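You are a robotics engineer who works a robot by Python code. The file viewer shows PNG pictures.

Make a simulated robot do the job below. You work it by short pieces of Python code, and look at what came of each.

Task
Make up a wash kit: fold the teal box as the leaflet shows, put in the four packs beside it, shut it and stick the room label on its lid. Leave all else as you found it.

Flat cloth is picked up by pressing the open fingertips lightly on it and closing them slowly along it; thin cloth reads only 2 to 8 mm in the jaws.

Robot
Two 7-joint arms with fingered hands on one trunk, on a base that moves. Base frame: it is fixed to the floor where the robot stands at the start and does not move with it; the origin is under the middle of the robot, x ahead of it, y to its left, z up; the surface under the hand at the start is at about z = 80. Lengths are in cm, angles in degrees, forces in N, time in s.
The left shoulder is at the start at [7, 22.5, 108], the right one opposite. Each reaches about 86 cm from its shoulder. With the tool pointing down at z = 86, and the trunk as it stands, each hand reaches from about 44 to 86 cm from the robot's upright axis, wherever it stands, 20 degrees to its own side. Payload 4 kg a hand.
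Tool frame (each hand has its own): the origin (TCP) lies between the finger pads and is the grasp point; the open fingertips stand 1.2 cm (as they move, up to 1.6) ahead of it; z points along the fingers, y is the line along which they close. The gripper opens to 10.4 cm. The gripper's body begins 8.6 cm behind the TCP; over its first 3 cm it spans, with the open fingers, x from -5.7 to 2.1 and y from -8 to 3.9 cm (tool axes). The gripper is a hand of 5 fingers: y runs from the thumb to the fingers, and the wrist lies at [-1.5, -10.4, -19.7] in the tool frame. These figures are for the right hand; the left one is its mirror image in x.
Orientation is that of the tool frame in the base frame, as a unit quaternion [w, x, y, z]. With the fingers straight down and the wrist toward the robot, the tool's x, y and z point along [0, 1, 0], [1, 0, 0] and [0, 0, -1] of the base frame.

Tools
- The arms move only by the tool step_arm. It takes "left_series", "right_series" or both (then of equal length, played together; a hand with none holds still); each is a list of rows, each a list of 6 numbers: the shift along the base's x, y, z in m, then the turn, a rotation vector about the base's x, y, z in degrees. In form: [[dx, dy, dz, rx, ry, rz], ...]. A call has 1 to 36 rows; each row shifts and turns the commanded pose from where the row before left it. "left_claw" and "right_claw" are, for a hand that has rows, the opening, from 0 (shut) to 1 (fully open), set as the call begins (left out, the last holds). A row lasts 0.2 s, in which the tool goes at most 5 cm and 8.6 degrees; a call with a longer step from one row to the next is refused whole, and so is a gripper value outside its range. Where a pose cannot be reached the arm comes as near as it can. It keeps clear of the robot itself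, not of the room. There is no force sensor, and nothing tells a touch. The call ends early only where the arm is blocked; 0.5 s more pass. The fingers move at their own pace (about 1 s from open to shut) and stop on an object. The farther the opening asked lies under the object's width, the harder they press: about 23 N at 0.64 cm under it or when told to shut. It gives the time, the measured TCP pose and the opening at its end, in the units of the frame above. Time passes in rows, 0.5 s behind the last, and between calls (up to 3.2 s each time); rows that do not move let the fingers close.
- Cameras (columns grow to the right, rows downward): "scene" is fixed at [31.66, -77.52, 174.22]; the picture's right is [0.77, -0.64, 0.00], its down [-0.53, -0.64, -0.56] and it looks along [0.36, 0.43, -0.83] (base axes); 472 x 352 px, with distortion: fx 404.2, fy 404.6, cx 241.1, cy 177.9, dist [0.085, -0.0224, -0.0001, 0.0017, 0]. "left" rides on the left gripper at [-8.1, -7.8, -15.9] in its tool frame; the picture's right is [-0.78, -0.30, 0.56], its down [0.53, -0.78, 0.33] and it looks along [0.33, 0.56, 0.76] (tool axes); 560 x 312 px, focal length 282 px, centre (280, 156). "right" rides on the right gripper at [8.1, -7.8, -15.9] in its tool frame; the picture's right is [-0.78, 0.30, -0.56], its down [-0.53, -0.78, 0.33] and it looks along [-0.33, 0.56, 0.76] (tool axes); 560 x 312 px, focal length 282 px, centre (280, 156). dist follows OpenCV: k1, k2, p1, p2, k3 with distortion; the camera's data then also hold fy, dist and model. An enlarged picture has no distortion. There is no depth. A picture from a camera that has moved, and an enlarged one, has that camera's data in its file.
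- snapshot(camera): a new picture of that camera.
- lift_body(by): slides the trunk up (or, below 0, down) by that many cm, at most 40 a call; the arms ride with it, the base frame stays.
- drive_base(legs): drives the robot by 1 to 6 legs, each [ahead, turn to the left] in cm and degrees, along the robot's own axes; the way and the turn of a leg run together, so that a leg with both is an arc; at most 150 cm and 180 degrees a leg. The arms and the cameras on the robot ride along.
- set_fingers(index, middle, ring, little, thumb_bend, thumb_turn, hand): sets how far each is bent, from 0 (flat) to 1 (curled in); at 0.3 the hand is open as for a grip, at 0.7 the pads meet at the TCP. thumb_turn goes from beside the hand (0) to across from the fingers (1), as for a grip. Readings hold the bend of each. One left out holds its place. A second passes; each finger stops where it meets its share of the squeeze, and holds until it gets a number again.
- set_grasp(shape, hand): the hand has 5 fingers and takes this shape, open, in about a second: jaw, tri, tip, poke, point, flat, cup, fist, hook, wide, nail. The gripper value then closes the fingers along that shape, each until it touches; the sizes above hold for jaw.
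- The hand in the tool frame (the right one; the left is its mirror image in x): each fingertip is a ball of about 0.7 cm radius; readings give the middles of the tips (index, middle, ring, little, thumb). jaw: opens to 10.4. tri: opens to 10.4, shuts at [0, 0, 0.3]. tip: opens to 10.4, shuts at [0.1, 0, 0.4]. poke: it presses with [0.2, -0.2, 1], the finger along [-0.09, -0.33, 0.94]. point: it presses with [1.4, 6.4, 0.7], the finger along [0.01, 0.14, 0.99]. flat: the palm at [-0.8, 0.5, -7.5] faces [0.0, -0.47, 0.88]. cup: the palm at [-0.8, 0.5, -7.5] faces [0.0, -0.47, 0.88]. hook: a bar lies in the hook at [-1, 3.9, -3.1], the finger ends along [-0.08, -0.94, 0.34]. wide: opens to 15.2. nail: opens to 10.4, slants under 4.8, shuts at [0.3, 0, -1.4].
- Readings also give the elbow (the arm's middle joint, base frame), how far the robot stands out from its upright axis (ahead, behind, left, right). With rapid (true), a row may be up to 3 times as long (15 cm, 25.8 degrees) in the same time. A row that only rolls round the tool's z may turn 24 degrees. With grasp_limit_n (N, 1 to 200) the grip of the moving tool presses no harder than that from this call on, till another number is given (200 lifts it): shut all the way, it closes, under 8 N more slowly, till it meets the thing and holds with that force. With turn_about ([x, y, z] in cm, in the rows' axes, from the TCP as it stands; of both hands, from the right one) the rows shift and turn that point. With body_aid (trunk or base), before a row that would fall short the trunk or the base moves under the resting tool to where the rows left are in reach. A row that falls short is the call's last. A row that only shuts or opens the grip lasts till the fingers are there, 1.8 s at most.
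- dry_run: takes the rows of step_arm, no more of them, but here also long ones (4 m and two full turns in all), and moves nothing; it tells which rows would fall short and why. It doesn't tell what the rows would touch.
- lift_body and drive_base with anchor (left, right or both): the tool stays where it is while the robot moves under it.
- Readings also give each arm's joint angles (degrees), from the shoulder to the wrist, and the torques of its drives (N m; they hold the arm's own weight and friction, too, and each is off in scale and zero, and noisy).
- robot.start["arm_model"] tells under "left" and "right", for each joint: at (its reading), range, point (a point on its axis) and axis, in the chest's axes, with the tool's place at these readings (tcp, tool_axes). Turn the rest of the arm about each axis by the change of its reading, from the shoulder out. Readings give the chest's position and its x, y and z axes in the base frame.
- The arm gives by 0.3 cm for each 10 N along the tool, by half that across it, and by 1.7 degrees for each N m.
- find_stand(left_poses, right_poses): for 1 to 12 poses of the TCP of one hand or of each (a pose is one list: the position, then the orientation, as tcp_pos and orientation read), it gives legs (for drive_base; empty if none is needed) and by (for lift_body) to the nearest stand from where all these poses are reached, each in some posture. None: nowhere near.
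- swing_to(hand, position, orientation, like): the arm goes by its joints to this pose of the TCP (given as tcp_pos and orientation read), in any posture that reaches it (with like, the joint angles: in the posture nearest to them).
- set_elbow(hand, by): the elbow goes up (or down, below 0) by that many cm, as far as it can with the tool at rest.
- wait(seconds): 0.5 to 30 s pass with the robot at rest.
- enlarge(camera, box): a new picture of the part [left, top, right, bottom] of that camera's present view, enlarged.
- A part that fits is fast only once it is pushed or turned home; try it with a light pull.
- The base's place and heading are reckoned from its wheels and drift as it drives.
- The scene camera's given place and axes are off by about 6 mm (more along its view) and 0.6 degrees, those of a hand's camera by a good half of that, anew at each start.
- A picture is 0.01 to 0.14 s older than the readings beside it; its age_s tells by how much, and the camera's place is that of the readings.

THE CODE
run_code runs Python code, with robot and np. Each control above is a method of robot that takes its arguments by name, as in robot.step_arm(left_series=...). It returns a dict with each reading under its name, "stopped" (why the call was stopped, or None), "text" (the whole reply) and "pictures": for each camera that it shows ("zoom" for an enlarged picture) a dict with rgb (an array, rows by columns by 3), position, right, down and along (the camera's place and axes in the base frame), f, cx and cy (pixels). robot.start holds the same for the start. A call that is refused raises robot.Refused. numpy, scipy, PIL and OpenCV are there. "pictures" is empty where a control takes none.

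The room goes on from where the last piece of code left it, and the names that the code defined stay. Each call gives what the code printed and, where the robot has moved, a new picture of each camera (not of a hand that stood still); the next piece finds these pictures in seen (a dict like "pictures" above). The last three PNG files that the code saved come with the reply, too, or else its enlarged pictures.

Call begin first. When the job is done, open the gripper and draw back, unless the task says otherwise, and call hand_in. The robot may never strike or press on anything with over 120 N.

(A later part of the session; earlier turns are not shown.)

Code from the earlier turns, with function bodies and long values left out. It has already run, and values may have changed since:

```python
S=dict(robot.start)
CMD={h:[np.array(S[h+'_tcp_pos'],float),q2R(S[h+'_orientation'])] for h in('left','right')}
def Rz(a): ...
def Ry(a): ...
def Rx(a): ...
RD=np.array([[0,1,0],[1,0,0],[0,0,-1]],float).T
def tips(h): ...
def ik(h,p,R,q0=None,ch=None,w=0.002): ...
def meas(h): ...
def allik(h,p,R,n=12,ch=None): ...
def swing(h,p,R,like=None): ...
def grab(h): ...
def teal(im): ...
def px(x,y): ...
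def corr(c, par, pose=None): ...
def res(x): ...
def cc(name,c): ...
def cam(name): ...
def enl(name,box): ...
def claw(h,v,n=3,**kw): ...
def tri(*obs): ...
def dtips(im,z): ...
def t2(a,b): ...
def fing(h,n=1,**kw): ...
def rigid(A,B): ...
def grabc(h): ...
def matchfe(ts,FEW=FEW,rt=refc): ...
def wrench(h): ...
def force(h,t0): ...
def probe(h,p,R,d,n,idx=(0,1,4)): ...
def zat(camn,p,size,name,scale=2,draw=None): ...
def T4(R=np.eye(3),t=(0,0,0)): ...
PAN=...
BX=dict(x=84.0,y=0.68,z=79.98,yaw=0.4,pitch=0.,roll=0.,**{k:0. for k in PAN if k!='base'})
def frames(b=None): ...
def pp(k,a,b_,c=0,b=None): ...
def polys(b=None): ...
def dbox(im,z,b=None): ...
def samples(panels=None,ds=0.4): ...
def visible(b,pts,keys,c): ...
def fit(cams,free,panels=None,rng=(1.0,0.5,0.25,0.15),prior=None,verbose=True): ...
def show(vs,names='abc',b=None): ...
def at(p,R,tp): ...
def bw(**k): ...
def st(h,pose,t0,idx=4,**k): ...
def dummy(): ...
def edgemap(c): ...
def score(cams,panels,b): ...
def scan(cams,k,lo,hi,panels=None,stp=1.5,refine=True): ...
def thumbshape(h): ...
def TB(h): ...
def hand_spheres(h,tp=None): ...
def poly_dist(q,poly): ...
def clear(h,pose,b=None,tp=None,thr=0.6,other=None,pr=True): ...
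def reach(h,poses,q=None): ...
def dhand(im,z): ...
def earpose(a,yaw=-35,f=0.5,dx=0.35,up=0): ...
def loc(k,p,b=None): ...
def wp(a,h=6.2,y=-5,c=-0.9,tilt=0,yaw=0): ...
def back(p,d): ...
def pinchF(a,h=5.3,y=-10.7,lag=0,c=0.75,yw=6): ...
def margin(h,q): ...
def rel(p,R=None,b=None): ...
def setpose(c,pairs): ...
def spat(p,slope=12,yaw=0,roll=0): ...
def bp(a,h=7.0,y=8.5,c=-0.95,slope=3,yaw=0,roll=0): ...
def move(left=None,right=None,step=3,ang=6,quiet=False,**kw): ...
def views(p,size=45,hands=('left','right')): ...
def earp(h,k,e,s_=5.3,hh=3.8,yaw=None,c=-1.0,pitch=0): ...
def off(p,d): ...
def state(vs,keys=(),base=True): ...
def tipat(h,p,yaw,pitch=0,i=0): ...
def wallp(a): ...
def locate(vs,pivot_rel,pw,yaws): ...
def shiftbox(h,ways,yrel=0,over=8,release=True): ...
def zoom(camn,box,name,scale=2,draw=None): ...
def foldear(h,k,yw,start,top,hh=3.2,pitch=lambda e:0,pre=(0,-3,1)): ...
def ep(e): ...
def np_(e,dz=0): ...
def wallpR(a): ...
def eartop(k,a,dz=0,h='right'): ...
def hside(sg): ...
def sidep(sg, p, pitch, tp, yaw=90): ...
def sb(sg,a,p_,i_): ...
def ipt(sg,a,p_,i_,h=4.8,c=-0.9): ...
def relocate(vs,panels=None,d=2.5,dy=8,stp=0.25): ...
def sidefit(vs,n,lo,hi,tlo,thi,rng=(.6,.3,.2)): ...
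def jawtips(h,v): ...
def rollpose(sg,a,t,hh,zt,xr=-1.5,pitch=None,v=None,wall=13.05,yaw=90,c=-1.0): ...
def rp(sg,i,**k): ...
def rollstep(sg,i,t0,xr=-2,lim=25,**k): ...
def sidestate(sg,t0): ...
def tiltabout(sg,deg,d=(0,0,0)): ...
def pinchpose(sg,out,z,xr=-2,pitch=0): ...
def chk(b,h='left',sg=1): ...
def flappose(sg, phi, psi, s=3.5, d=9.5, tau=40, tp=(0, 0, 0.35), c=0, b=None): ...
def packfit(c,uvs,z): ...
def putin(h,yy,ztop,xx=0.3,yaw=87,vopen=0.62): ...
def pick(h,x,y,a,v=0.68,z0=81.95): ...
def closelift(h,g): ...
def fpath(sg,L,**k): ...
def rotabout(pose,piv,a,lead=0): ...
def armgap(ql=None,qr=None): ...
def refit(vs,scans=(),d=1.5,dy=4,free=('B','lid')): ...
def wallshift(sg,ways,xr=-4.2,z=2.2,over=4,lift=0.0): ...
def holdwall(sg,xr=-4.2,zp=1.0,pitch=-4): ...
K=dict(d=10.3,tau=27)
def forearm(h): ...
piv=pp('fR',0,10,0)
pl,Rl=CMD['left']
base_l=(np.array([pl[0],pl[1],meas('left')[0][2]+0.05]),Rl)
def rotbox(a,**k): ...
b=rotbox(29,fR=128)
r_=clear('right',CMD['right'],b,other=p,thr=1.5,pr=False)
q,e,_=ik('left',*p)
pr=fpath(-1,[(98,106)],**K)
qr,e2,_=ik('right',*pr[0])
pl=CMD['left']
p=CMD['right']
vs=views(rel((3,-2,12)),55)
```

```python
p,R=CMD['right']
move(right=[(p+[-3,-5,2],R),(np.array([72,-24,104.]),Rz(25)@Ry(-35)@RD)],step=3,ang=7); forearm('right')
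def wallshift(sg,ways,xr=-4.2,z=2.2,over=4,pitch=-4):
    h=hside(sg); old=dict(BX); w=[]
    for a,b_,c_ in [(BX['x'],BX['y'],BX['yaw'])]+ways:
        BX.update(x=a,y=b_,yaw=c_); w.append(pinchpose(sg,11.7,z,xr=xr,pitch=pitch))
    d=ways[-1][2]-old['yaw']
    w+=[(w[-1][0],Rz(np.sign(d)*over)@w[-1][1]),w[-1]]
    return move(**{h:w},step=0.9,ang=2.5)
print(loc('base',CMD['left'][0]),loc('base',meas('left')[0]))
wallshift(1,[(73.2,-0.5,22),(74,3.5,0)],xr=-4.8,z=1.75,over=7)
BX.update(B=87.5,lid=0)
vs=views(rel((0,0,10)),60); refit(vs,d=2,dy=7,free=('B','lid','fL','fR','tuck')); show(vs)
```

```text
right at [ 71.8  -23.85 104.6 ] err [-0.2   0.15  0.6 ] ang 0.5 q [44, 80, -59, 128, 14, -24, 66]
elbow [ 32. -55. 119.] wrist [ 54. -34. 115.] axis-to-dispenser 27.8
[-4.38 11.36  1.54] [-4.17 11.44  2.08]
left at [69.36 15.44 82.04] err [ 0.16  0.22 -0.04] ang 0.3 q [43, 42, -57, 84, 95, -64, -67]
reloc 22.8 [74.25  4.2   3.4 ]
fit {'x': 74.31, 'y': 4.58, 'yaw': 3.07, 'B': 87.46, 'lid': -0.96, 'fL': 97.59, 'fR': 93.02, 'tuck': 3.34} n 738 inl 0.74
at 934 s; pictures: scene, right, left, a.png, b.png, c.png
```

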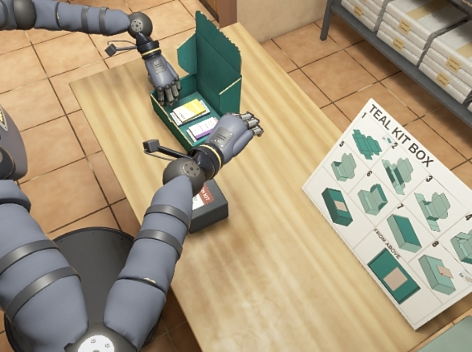

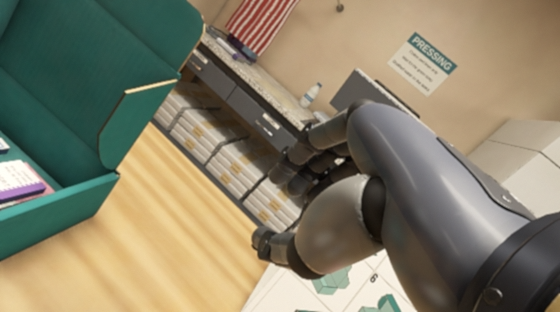

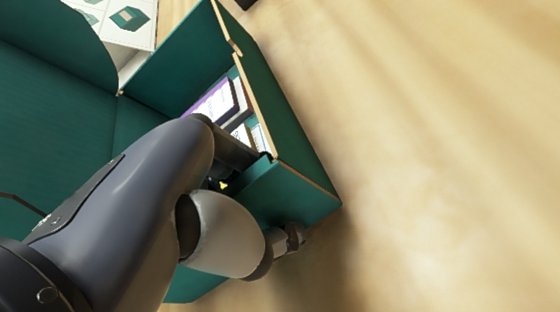

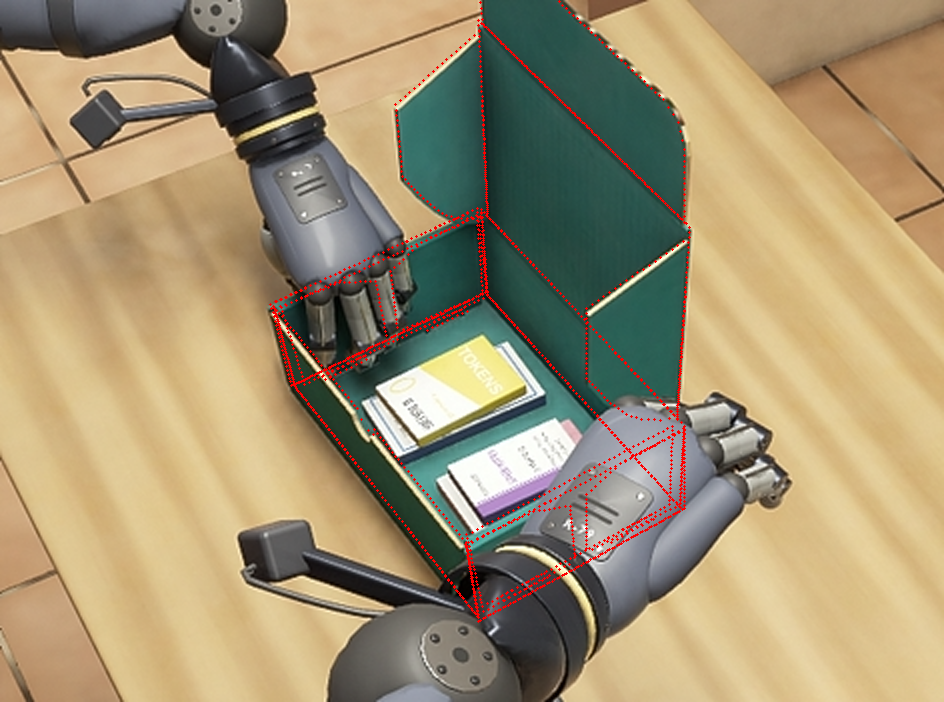

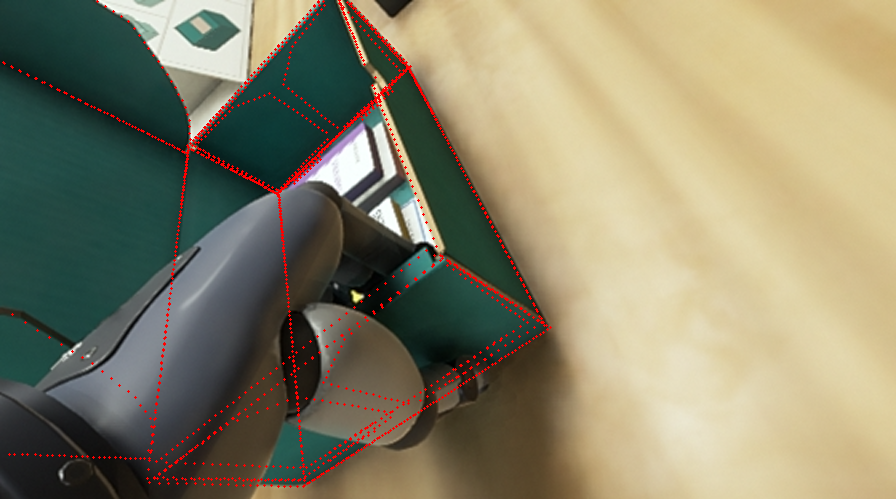

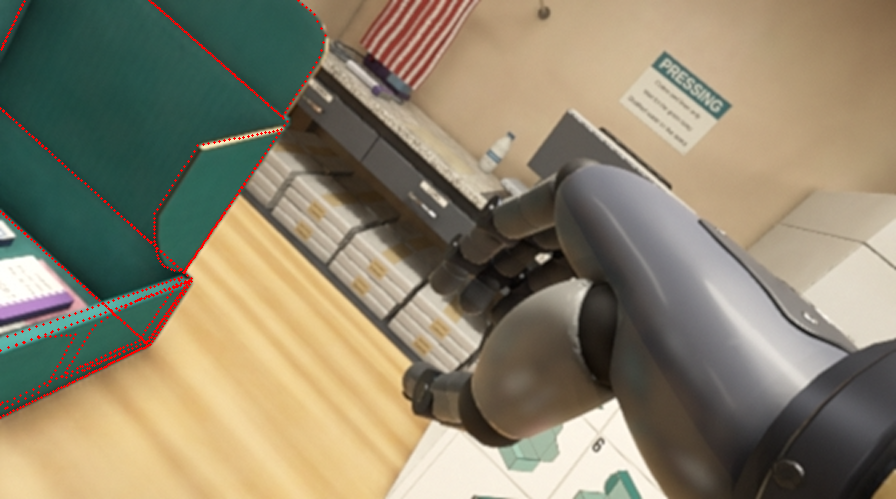

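```python
pl=CMD['left']; move(left=(pl[0]+[0,0,-0.7],pl[1]),step=0.3,quiet=True)
def tuckpose(phi,psi,s=4.3,yy=-1,b=None,tp=(0,0,0.35),c=0,lid=None,side=0):
    b=dict(b or BX); b['tuck']=phi
    if lid is not None: b['lid']=lid
    p=pp('tuck',s,yy,c,b=b)
    return at(p,Rz(b['yaw'])@Ry(-psi)@Rx(side)@RD,tp)
TP=[(3,3),(12,22),(25,38),(40,52),(60,66),(80,76),(95,82)]
for side in (0,20):
    ps=[tuckpose(3,3,s=9.5,side=side)]+[tuckpose(a,b_,side=side) for a,b_ in TP]
    print(side,ps[0][1][:,2]); reach('right',ps)
for p,(a,b_) in zip(ps[1:],TP): print(a,{k:v for k,v in clear('right',p,bw(tuck=a),tp=jawtips('right',0),thr=1.5,pr=False).items() if k[1]!='tuck'})
```

```text
0 [ 0.05  0.   -1.  ]
  ik [ 97.   9. -86.  76.  59. -79.  66.] e 0.0 a 0.0 elbow [ 58. -26. 128.]
  ik [ 93.   9. -89.  78.  56. -76.  69.] e 0.0 a 0.0 elbow [ 59. -26. 125.]
  ik [ 85.  14. -88.  94.  28. -79.  82.] e 0.0 a 0.0 elbow [ 58. -29. 121.]
  ik [ 69.  15. -80. 102.  -3. -84.  80.] e 0.0 a 0.0 elbow [ 56. -29. 112.]
  ik [ 50.  13. -70. 104. -32. -76.  73.] e 0.0 a 0.0 elbow [ 51. -28. 103.]
  ik [ 36.  11. -65. 100. -60. -65.  80.] e 0.0 a 0.0 elbow [ 46. -27.  97.]
  ik [ 32.  10. -66.  94. -79. -62.  94.] e 0.0 a 0.0 elbow [ 44. -27.  96.]
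  ik [ 31.  10. -68.  87. -89. -65. 103.] e 0.0 a 0.0 elbow [ 44. -26.  96.]
20 [ 0.03  0.34 -0.94]
  ik [ 87.  18. -75.  84.  58. -69.  70.] e 0.0 a 0.0 elbow [ 58. -31. 122.]
  ik [ 83.  19. -78.  85.  54. -65.  72.] e 0.0 a 0.0 elbow [ 57. -32. 120.]
  ik [ 71.  22. -72.  99.  24. -64.  79.] e 0.0 a 0.0 elbow [ 55. -33. 114.]
  ik [ 56.  22. -66. 106.  -3. -60.  79.] e 0.0 a 0.0 elbow [ 52. -34. 107.]
  ik [ 42.  20. -60. 107. -27. -51.  79.] e 0.0 a 0.0 elbow [ 47. -32. 101.]
  ik [ 31.  18. -56. 103. -58. -40.  93.] e 0.0 a 0.0 elbow [ 43. -31.  97.]
  ik [ 31.  20. -63.  97. -83. -43. 115.] e 0.0 a 0.0 elbow [ 43. -32.  97.]
  ik [ 36.  20. -71.  91. -92. -52. 126.] e 0.0 a 0.0 elbow [ 45. -32.  98.]
3 {}
12 {}
25 {}
40 {}
60 {}
80 {}
95 {}
at 935 s; pictures: scene
```

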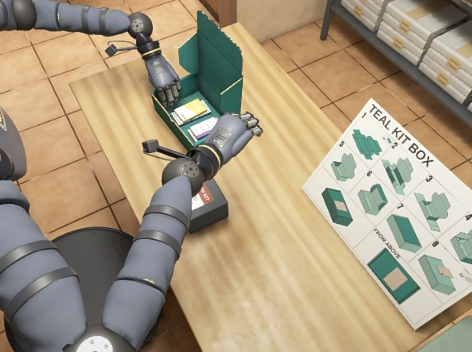

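```python
claw('right',0.4,n=1)
pre=tuckpose(3,3,s=10)
move(right=[(np.array([74,-18,114.]),Rz(15)@Ry(-20)@RD),(pre[0]+[-2,-5,2],pre[1]),pre],step=3,ang=6)
vs=views(rel((3,0,16)),60); refit(vs,free=('B','lid','fL','fR','tuck')); show(vs)
print(np.array([loc('tuck',t) for t in tips('right')]))
```

```text
right at [ 82.81   4.19 113.46] err [-0.51  0.12  0.62] ang 0.5 q [87, 7, -70, 78, 47, -90, 60]
reloc 14.6 [75.51  5.18 -0.13]
fit {'x': 75.1, 'y': 4.77, 'yaw': 0.09, 'B': 87.61, 'lid': -1.05, 'fL': 96.4, 'fR': 91.45, 'tuck': 5.1} n 661 inl 0.67
[[10.65  0.13 -1.94]
 [10.6  -1.56 -1.9 ]
 [11.1  -3.14 -2.13]
 [12.29 -4.73 -2.31]
 [10.63 -0.66  3.74]]
at 939 s; pictures: scene, right, a.png, b.png, c.png
```

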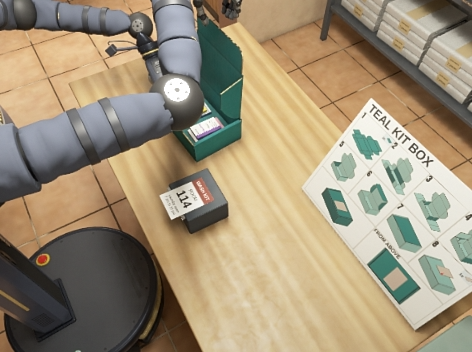

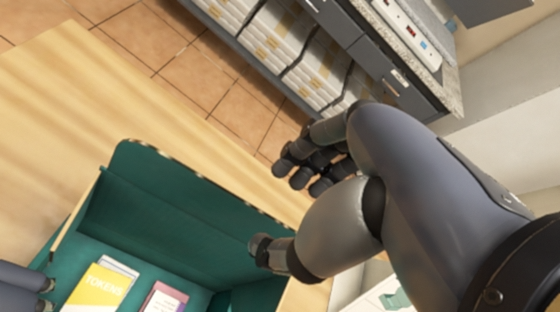

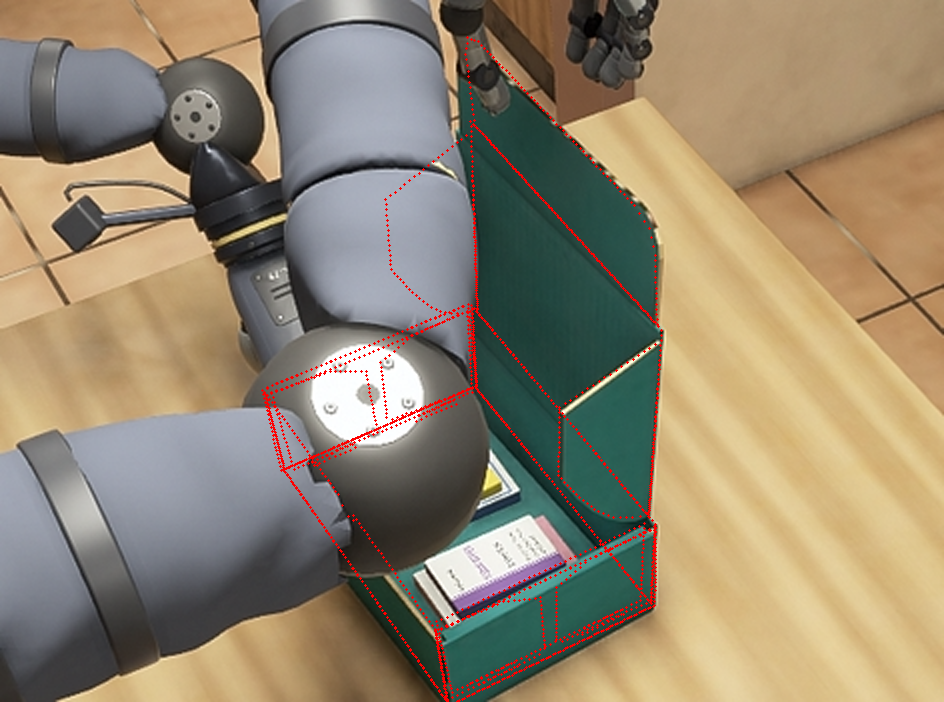

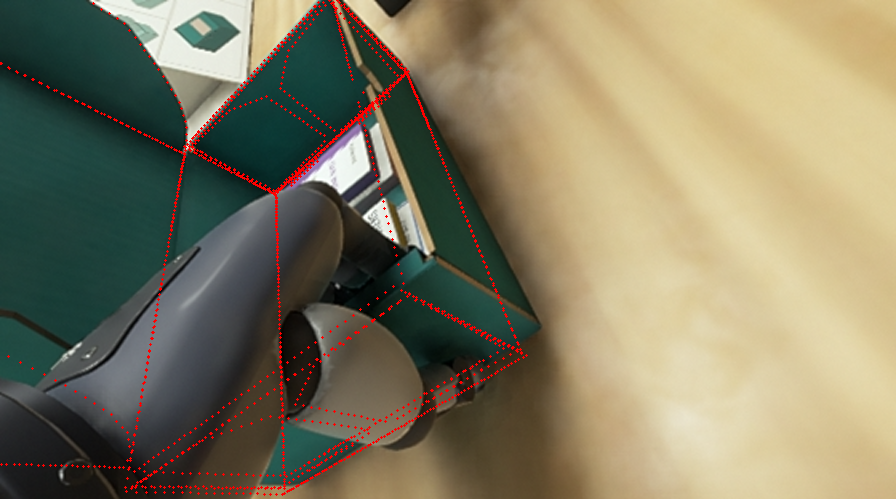

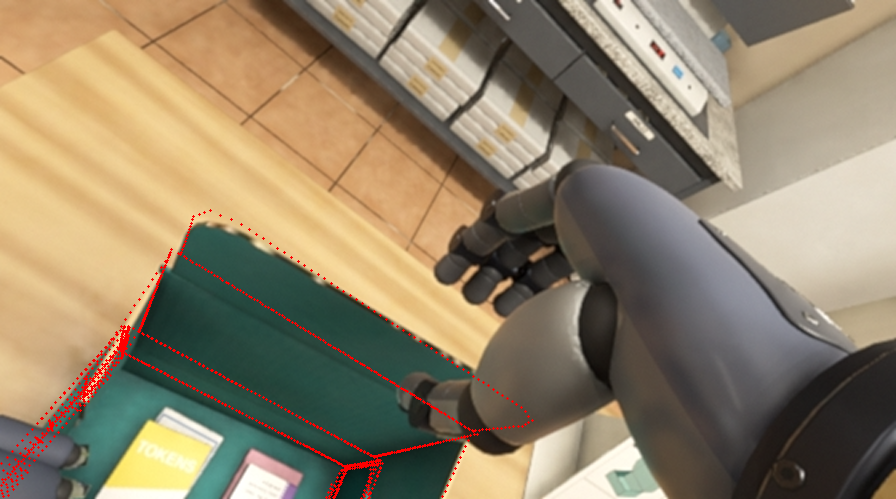

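```python
BX.update(x=74.31,y=4.58,yaw=3.07,B=87.46,lid=-0.96,fL=97.5,fR=93,tuck=2)
NP=[k for k in PAN if k[0]!='e']
fit(vs,['x','y','yaw','B','lid','tuck'],NP,rng=(.5,.3,.15)); show(vs)
print(np.array([loc('tuck',t) for t in tips('right')]))
```

```text
fit {'x': 74.59, 'y': 4.43, 'yaw': 2.74, 'B': 87.77, 'lid': -1.57, 'tuck': 3.2} n 685 inl 0.73
[[10.73 -0.03 -1.96]
 [10.67 -1.72 -1.85]
 [11.18 -3.32 -1.99]
 [12.38 -4.91 -2.05]
 [10.49 -0.56  3.74]]
at 939 s; pictures: a.png, b.png, c.png
```

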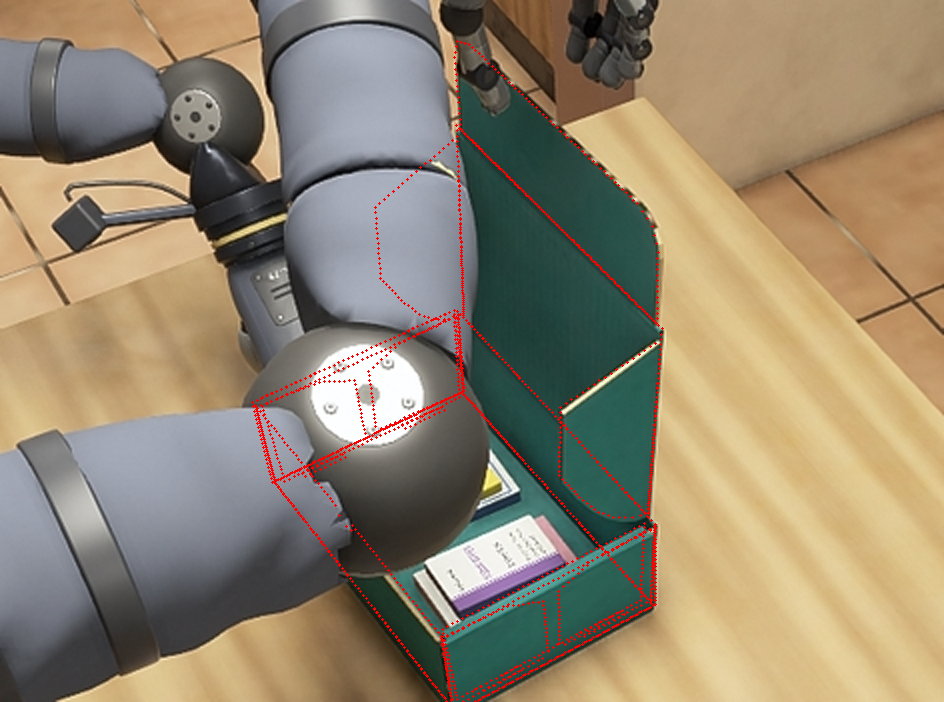

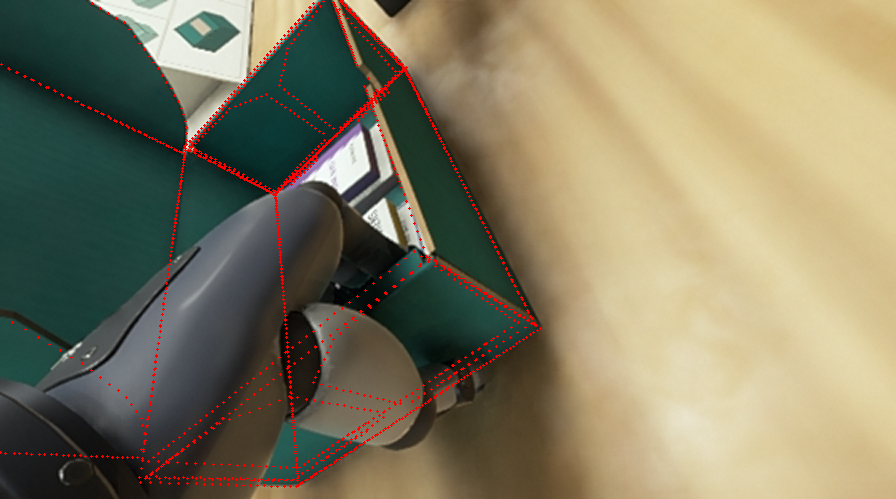

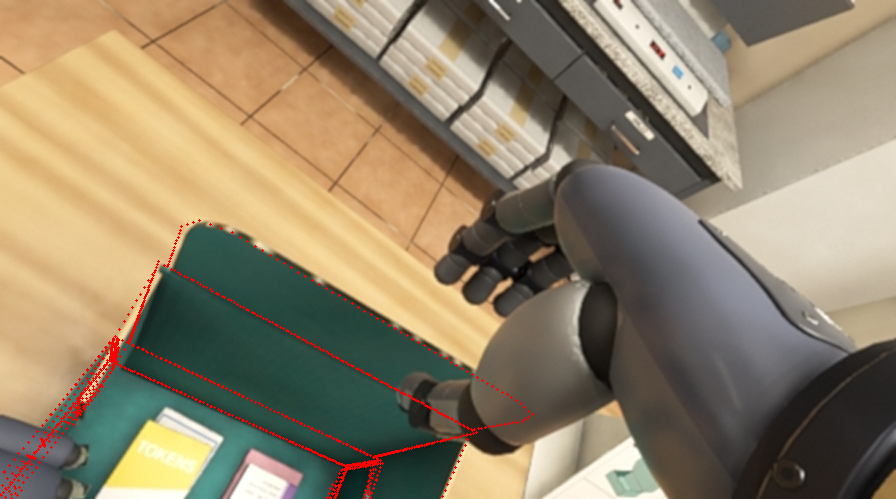

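```python
B0=dict(BX); bias=np.array([-0.4,0.05,0.5])
def tp_(L,**k): return [(lambda p:(p[0]-bias,p[1]))(tuckpose(a,b_,b=B0,**k)) for a,b_ in L]
move(right=tp_([(3,3)]),step=1.2)
claw('right',0,n=5,grasp_limit_n=22)
print(np.array([loc('tuck',t) for t in tips('right')]))
move(right=tp_([(7,14),(13,25),(22,37),(33,48),(45,58)]),step=0.7,ang=3)
vs=views(rel((3,0,16)),55); scan(vs,'lid',-15,20,['lid','fL','fR'],refine=False); scan(vs,'tuck',15,70,refine=False); fit(vs,['x','y','yaw','B','lid','tuck'],NP,rng=(.5,.3,.15)); show(vs)
```

```text
right at [ 83.58   3.85 107.  ] err [-0.43  0.04  0.36] ang 0.4 q [83, 8, -75, 78, 44, -83, 62]
[[ 4.13 -0.26 -0.31]
 [ 4.17 -2.06 -0.42]
 [ 4.43 -3.76 -0.51]
 [ 5.76 -5.22 -0.47]
 [ 4.23 -0.99  0.89]]
right at [ 80.51   3.81 106.17] err [-0.32  0.16  0.76] ang 0.7 q [71, 16, -97, 103, -27, -87, 98]
scan lid 0.0 32.5/15.6 
scan tuck 43.5 30.3/6.2 
fit {'x': 74.68, 'y': 4.31, 'yaw': 2.73, 'B': 88.51, 'lid': -0.9, 'tuck': 42.47} n 601 inl 0.69
at 948 s; pictures: scene, right, a.png, b.png, c.png
```

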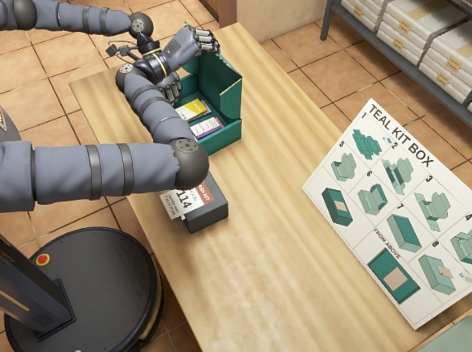

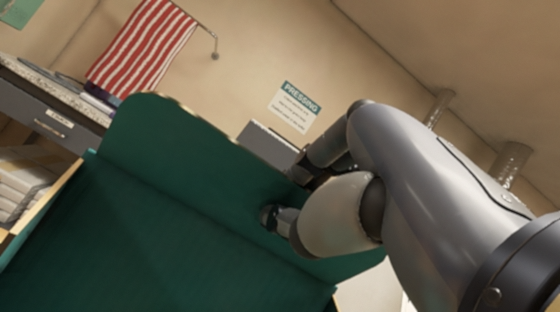

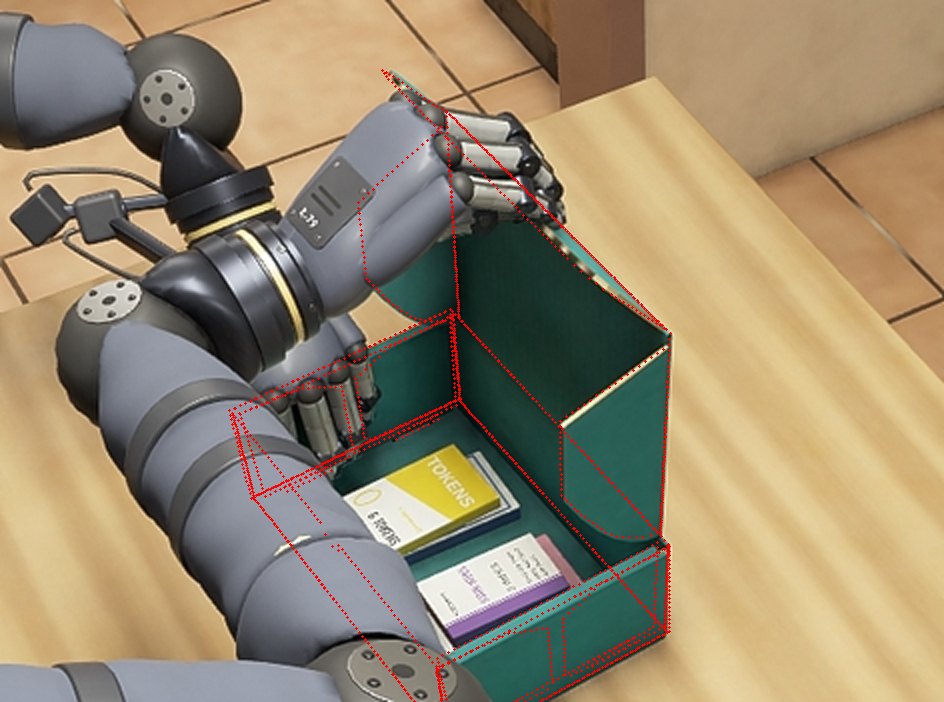

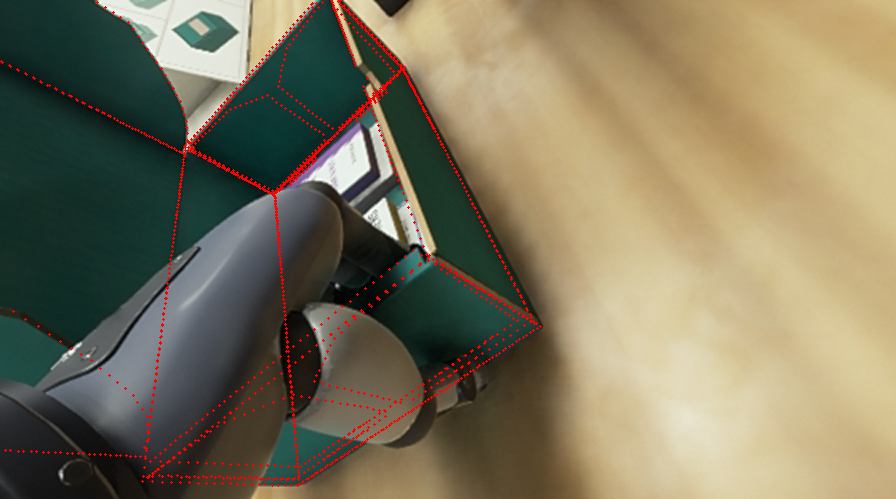

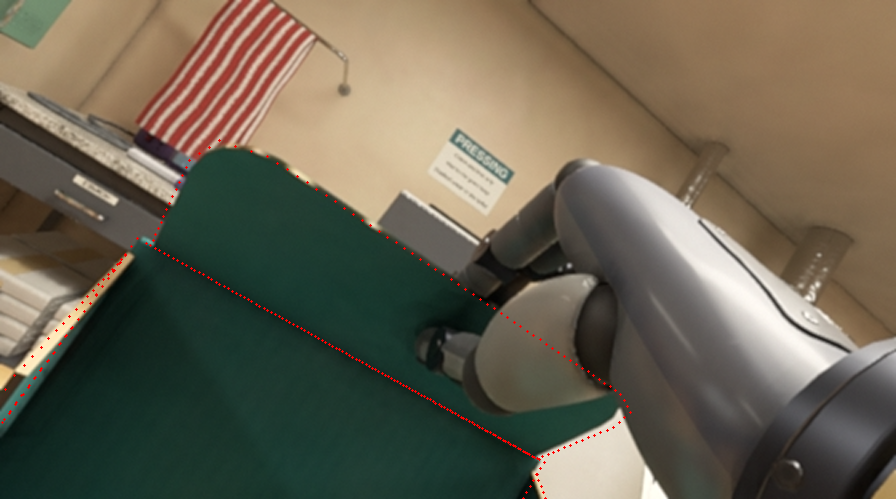

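```python
bias=np.array([-0.35,0.1,0.65])
w=tp_([(58,67),(72,76),(85,82),(97,86)])
print({k:v for k,v in clear('right',w[-1],bw(tuck=97),tp=jawtips('right',0),thr=3,pr=False).items() if k[1] not in('tuck','lid')})
move(right=w[:2],step=0.7,ang=3); d=forearm('right')
if d>8:
    move(right=w[2:],step=0.7,ang=3,grasp_limit_n=14); forearm('right')
vs=views(rel((3,0,16)),55); scan(vs,'lid',-15,20,['lid','fL','fR'],refine=False); scan(vs,'tuck',60,115,refine=False); fit(vs,['x','y','yaw','B','lid','tuck'],NP,rng=(.5,.3,.15)); show(vs)
```

```text
{}
right at [ 79.28   3.77 104.26] err [-0.31  0.22  0.74] ang 0.6 q [65, 13, -106, 93, -50, -93, 109]
elbow [ 55. -28. 110.] wrist [58.  1. 99.] axis-to-dispenser 16.5
right at [ 79.09   3.8  102.46] err [-0.19  0.27  0.83] ang 0.7 q [61, 10, -109, 83, -63, -96, 115]
elbow [ 54. -26. 107.] wrist [59.  1. 93.] axis-to-dispenser 12.8
scan lid -1.5 42.4/12.8 
scan tuck 96.0 46.5/15.0 
fit {'x': 74.58, 'y': 4.34, 'yaw': 2.56, 'B': 87.21, 'lid': -0.29, 'tuck': 96.32} n 701 inl 0.80
at 951 s; pictures: scene, right, a.png, b.png, c.png
```

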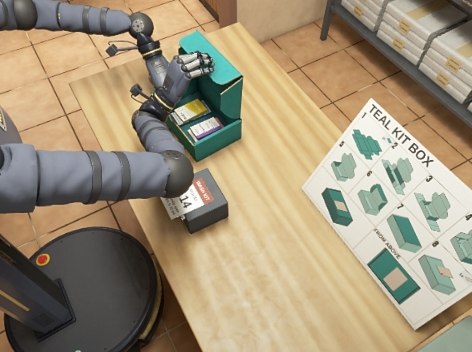

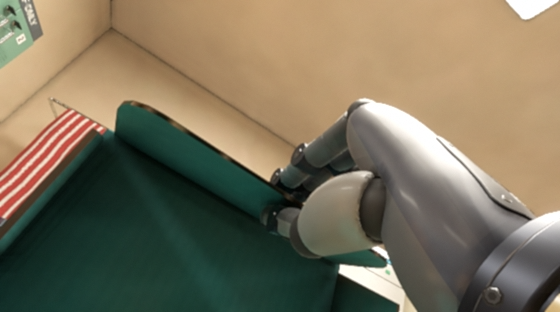

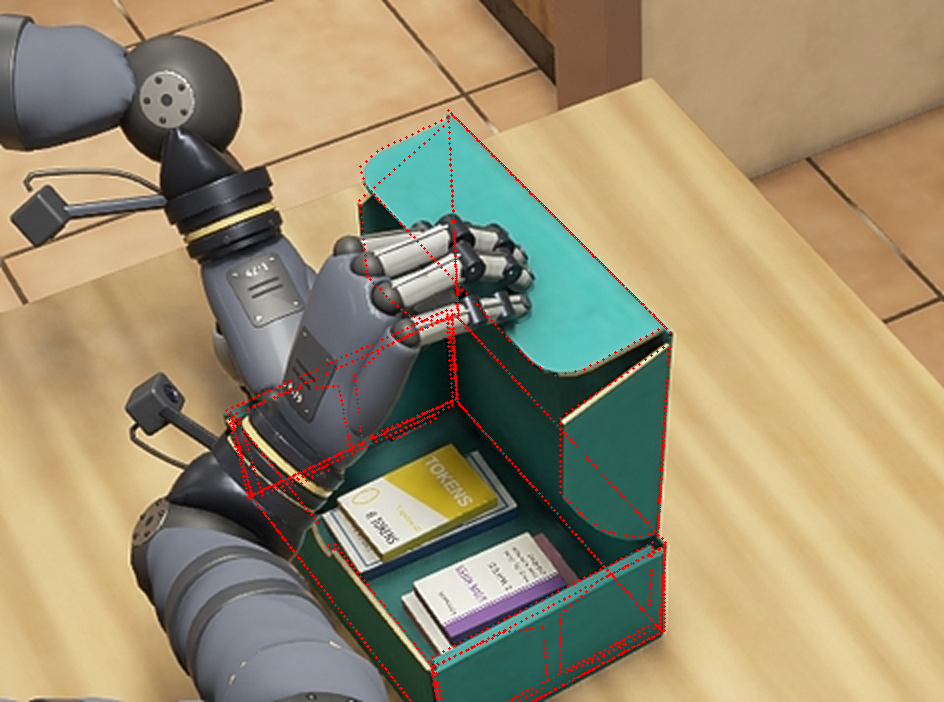

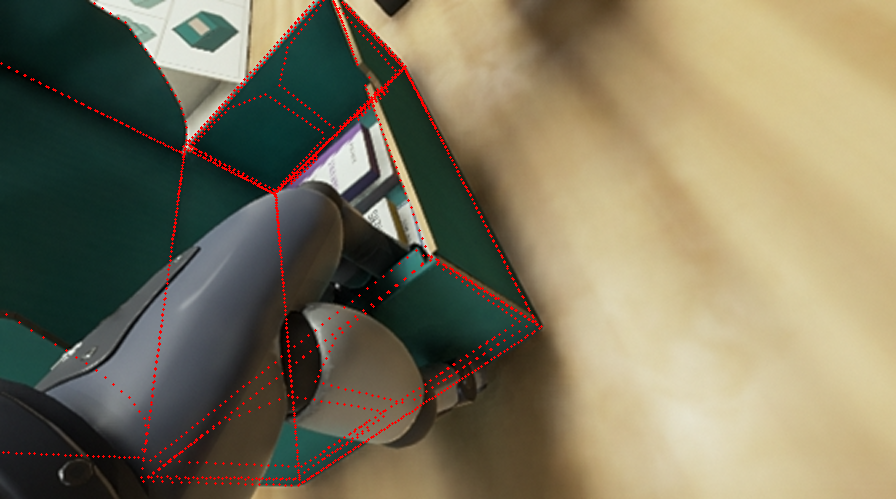

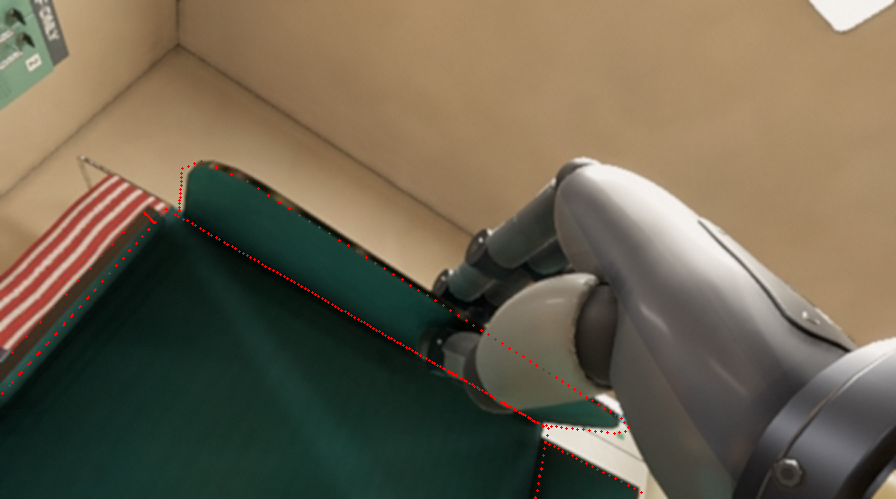

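```python
move(right=tp_([(85,80),(73,71),(63,63)]),step=0.8,ang=3.5,grasp_limit_n=8)
claw('right',0.35,n=4)
p=CMD['right']; move(right=[back(p,6),(back(p,6)[0]+[0,0,5],Rz(BX['yaw'])@Ry(-35)@RD)],step=1.8,ang=5)
vs=views(rel((3,0,16)),55); scan(vs,'lid',-15,20,['lid','fL','fR'],refine=False); scan(vs,'tuck',40,90,refine=False); fit(vs,['x','y','yaw','B','lid','tuck','fL','fR'],NP,rng=(.5,.3,.15)); show(vs)
```

```text
right at [ 79.75   3.69 104.78] err [-0.16  0.12  0.58] ang 0.6 q [65, 16, -97, 101, -37, -87, 99]
right at [ 74.17   3.6  112.39] err [-0.4   0.29  0.46] ang 0.3 q [73, 14, -75, 117, 5, -101, 76]
scan lid -1.5 50.4/22.1 
scan tuck 61.0 57.4/10.1 
fit {'x': 74.8, 'y': 4.27, 'yaw': 3.27, 'B': 88.86, 'lid': -2.5, 'tuck': 60.49, 'fL': 98.34, 'fR': 94.97} n 813 inl 0.72
at 957 s; pictures: scene, right, a.png, b.png, c.png
```

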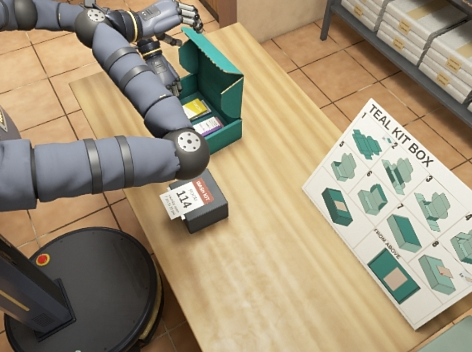

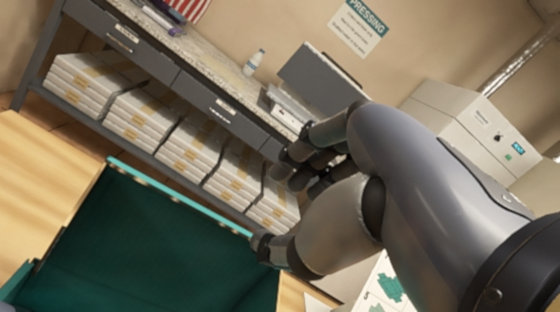

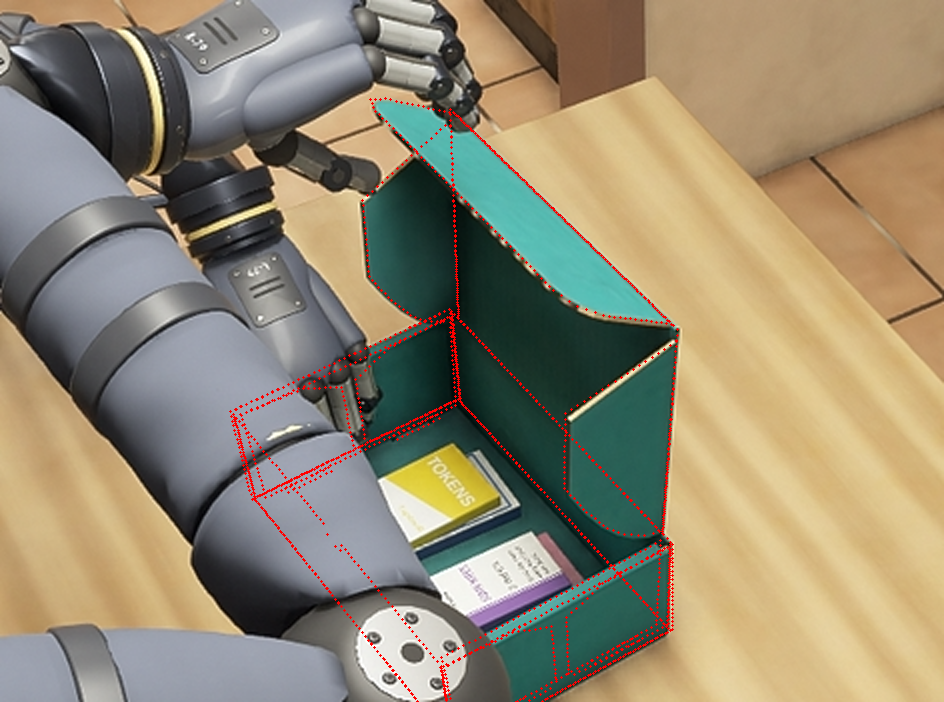

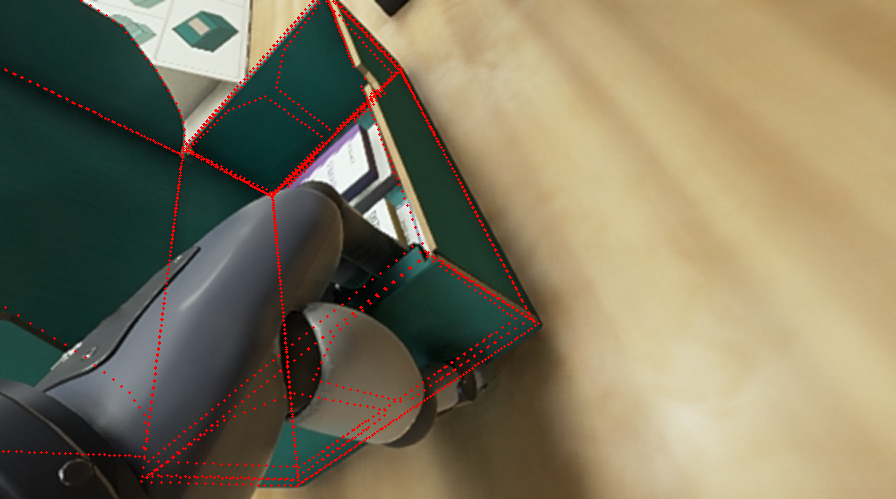

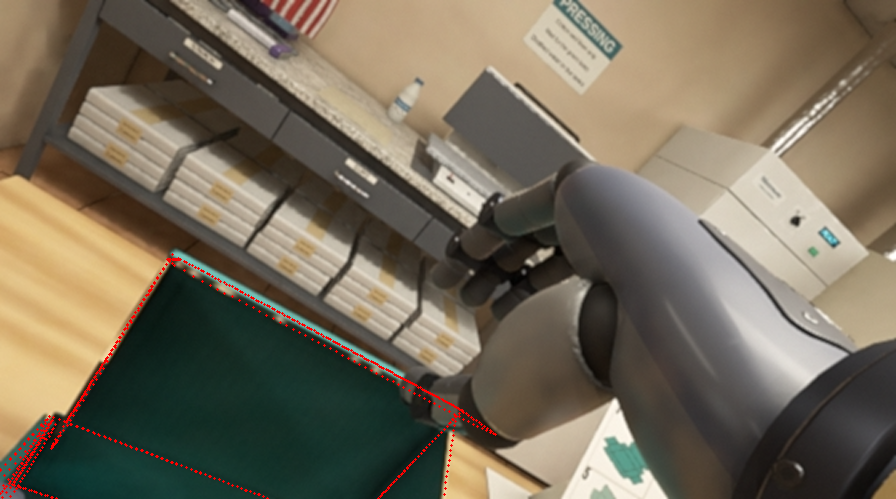

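```python
claw('left',0.25,n=4)
p,R=CMD['left']
LT=np.array(S['left_fingertips'][1]); print(LT)
def spine(z,out=12.45,pitch=-45): return sidep(1,(-3.6,out,z),pitch,LT)
clear('left',spine(8.6),thr=1.0)
move(left=[(p+[0,0,9.5],R),spine(12.5,14,-25),spine(10,12.45)],step=1.6,ang=4)
claw('right',0.55,n=3)
THr=np.array(S['right_fingertips'][4]); print(THr)
CP=[(-2.5,60.5,5.3,0,-1.0),(6,66,5.3,3,-1.0),(15,73,5.2,7,-1.0),(25,80,5.1,11,-0.95),(35,86,5.0,15,-0.95),(45,94,4.8,19,-0.9),(52,101,4.6,22,-0.85),(57,106,4.5,24,-0.8),(62,108,4.4,26,-0.8),(67,107,4.4,28,-0.8),(70,105,4.4,30,-0.8)]
B0=bw(B=88)
def cp(l,t,s,psi,c,yy=2.5): return tuckpose(t,psi,s=s,yy=yy,b=B0,tp=THr,c=c,lid=l)
q=reach('right',[cp(*v) for v in CP[::2]])
for v in CP:
    b=dict(B0,lid=v[0],tuck=v[1]); print(v[:2],'tip',loc('base',pp('tuck',6.95,0,0,b=b))[[0,2]],end=' '); clear('right',cp(*v),b,thr=0.8)
vs=views(rel((0,6,10)),55); fit(vs,['x','y','yaw','B','lid','tuck'],NP,rng=(.5,.3,.15)); show(vs)
```

```text
[1.1  2.01 0.37]
indT/SL:0.2 midT/SL:0.2 indT/PL:0.2 midT/PL:0.2 rinT/SL:0.6 rinT/PL:0.6 indT/IL:0.6 midT/IL:0.6 indT/eFL:0.7 midT/eFL:0.8
left at [69.23 18.16 88.76] err [-0.08  0.05 -0.06] ang 0.5 q [28, 42, -34, 70, 134, -75, -98]
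[ 0.05 -3.7   0.22]
  ik [ 90.   3. -84.  70.  55. -79.  65.] e 0.0 a 0.0 elbow [ 59. -22. 123.]
  ik [ 91.   9. -93.  91.  47. -80.  84.] e 0.0 a 0.0 elbow [ 59. -26. 124.]
  ik [ 83.  11. -96. 104.  30. -88.  95.] e 0.0 a 0.0 elbow [ 59. -27. 119.]
  ik [ 56.  11. -82. 107.  -1. -93.  81.] e 0.0 a 0.0 elbow [ 53. -27. 105.]
  ik [ 38.   8. -71. 106. -20. -87.  68.] e 0.0 a 0.0 elbow [ 47. -25.  98.]
  ik [ 26.   5. -64. 105. -33. -79.  62.] e 0.0 a 0.0 elbow [ 41. -24.  94.]
(-2.5, 60.5) tip [ 3.33 26.39] thT/tuck:0.2 th3/tuck:0.5 th2/tuck:0.8
(6, 66) tip [ 0.34 24.89] thT/tuck:0.2 th3/tuck:0.7
(15, 73) tip [-2.38 22.65] thT/tuck:0.2
(25, 80) tip [-4.7  19.79] thT/tuck:0.1
(35, 86) tip [-6.31 16.76] thT/tuck:0.1
(45, 94) tip [-7.02 13.45] thT/tuck:0.1 indT/lid:0.8
(52, 101) tip [-6.91 11.13] thT/tuck:0.0 indT/lid:0.7
(57, 106) tip [-6.59  9.6 ] thT/tuck:-0.0 indT/lid:0.7
(62, 108) tip [-6.48  8.27] thT/tuck:-0.0 indT/lid:0.6 midT/lid:0.7
(67, 107) tip [-6.6   7.03] thT/tuck:-0.0 indT/lid:0.3 midT/lid:0.5 rinT/lid:0.7
(70, 105) tip [-6.79  6.3 ] thT/tuck:-0.0 indT/lid:0.2 midT/lid:0.4 rinT/lid:0.6 thT/F:0.7
fit {'x': 74.95, 'y': 4.18, 'yaw': 3.42, 'B': 90.57, 'lid': -4.69, 'tuck': 61.01} n 854 inl 0.64
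at 965 s; pictures: scene, right, left, a.png, b.png, c.png
```

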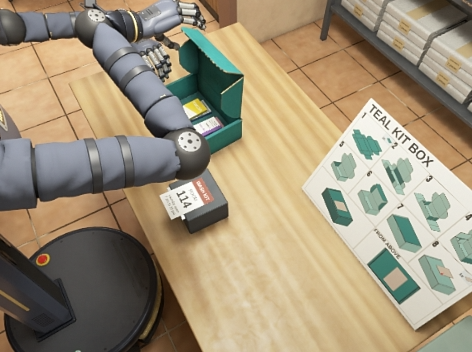

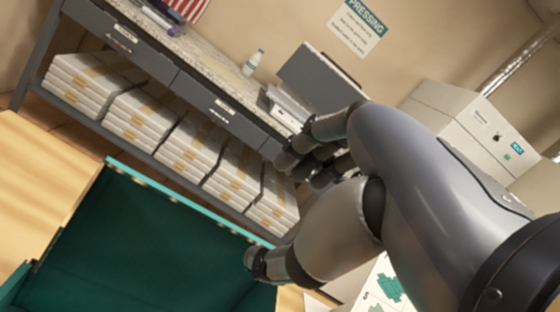

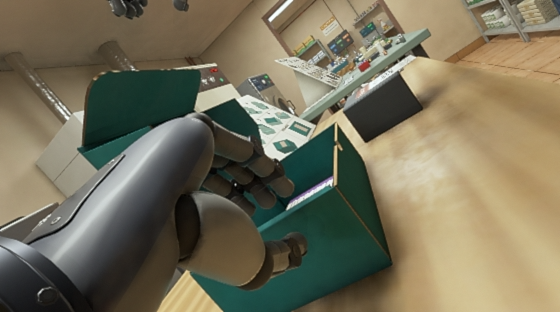

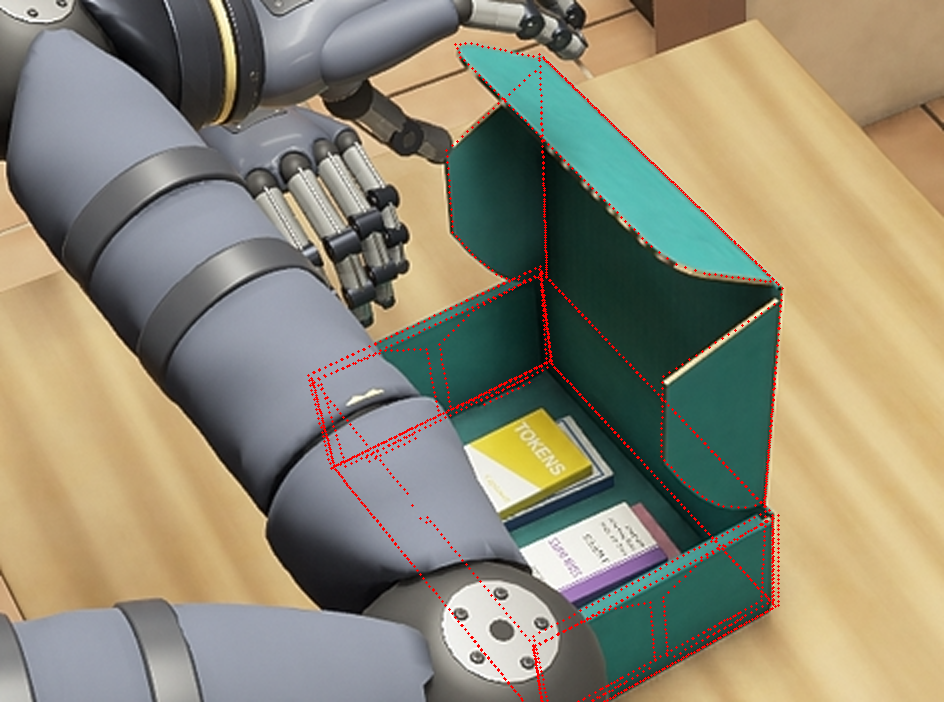

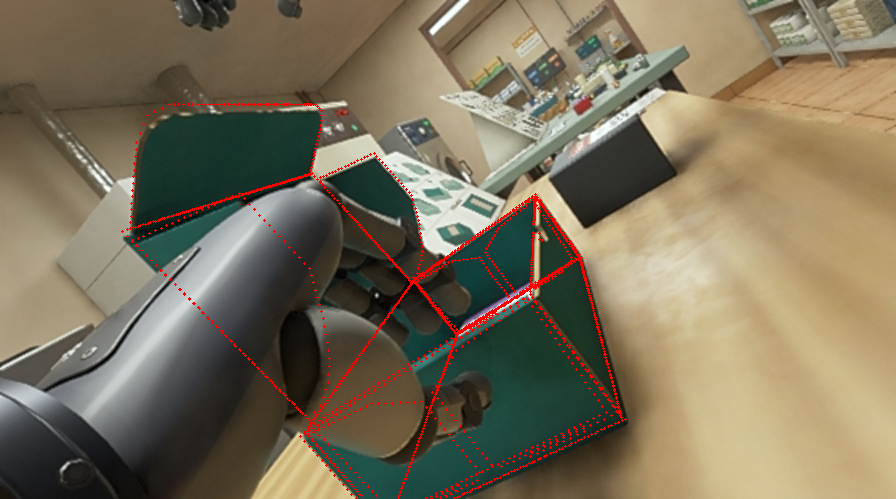

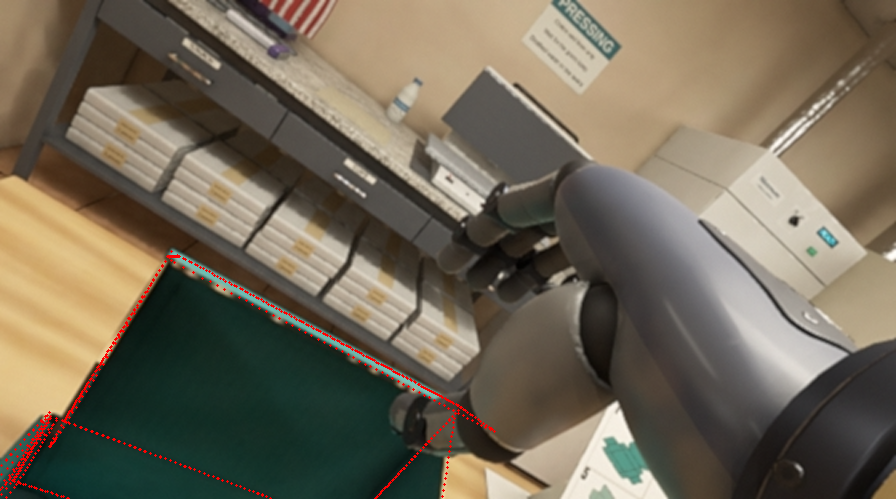

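```python
BX.update(x=74.75,y=4.25,yaw=3.1,B=88,lid=-1.8,tuck=60.5)
t0=wrench('left')[1]
for z in (8.9,8.5,8.1,7.7,7.4):
    F=st('left',spine(z),t0,idx=1,step=0.4)
    if F[2]>10: break
print(np.array([loc('base',t) for t in tips('left')]))
B0=dict(BX); bias=np.array([-0.35,0.15,0.55])
def cpb(v): p=cp(*v); return (p[0]-bias,p[1])
p0=cpb(CP[0])
move(right=[(p0[0]+[-1,0,4],Rz(BX['yaw'])@Ry(-10)@RD),(p0[0]+[0,0,1.2],p0[1])],step=1.8,ang=4)
print(loc('tuck',tips('right')[4]))
move(right=[cpb(v) for v in CP[:4]],step=0.6,ang=2)
vs=views(rel((0,0,12)),55); scan(vs,'lid',5,40,['lid','fL','fR'],refine=False); scan(vs,'tuck',55,100,refine=False); fit(vs,['B','lid','tuck'],NP,rng=(.5,.3,.15)); show(vs)
print(loc('tuck',tips('right')[4]))
```

```text
err [ 0.11  0.31 -0.09] tip [70.6  16.81 88.8 ] F [ 0.3  0.1 -0.1]
err [ 0.19  0.31 -0.1 ] tip [70.67 16.8  88.39] F [0.3 1.7 0.8]
err [0.15 0.4  0.12] tip [70.62 16.89 88.22] F [0.1 1.2 3.1]
err [0.04 0.39 0.19] tip [70.51 16.89 87.89] F [-0.9  0.9  5.8]
err [0.05 0.36 0.53] tip [70.53 16.87 87.94] F [-1.   2.   9.2]
[[-5.24 12.65  8.09]
 [-3.53 12.83  7.96]
 [-1.91 13.11  8.27]
 [-0.33 13.81  9.2 ]
 [-4.61 15.7   5.12]]
right at [ 83.54   6.99 107.7 ] err [-0.37 -0.04  0.56] ang 0.6 q [78, -1, -62, 70, 36, -90, 54]
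[ 5.8   2.33 -2.12]
right at [ 75.12   6.76 102.11] err [-0.33  0.19  0.62] ang 0.4 q [66, 8, -71, 99, 21, -95, 71]
scan lid 27.5 59.7/25.2 
scan tuck 83.5 82.9/51.9 
fit {'B': 88.57, 'lid': 26.82, 'tuck': 83.91} n 700 inl 0.73
[ 4.23  2.54 -1.59]
at 976 s; pictures: scene, right, left, a.png, b.png, c.png
```

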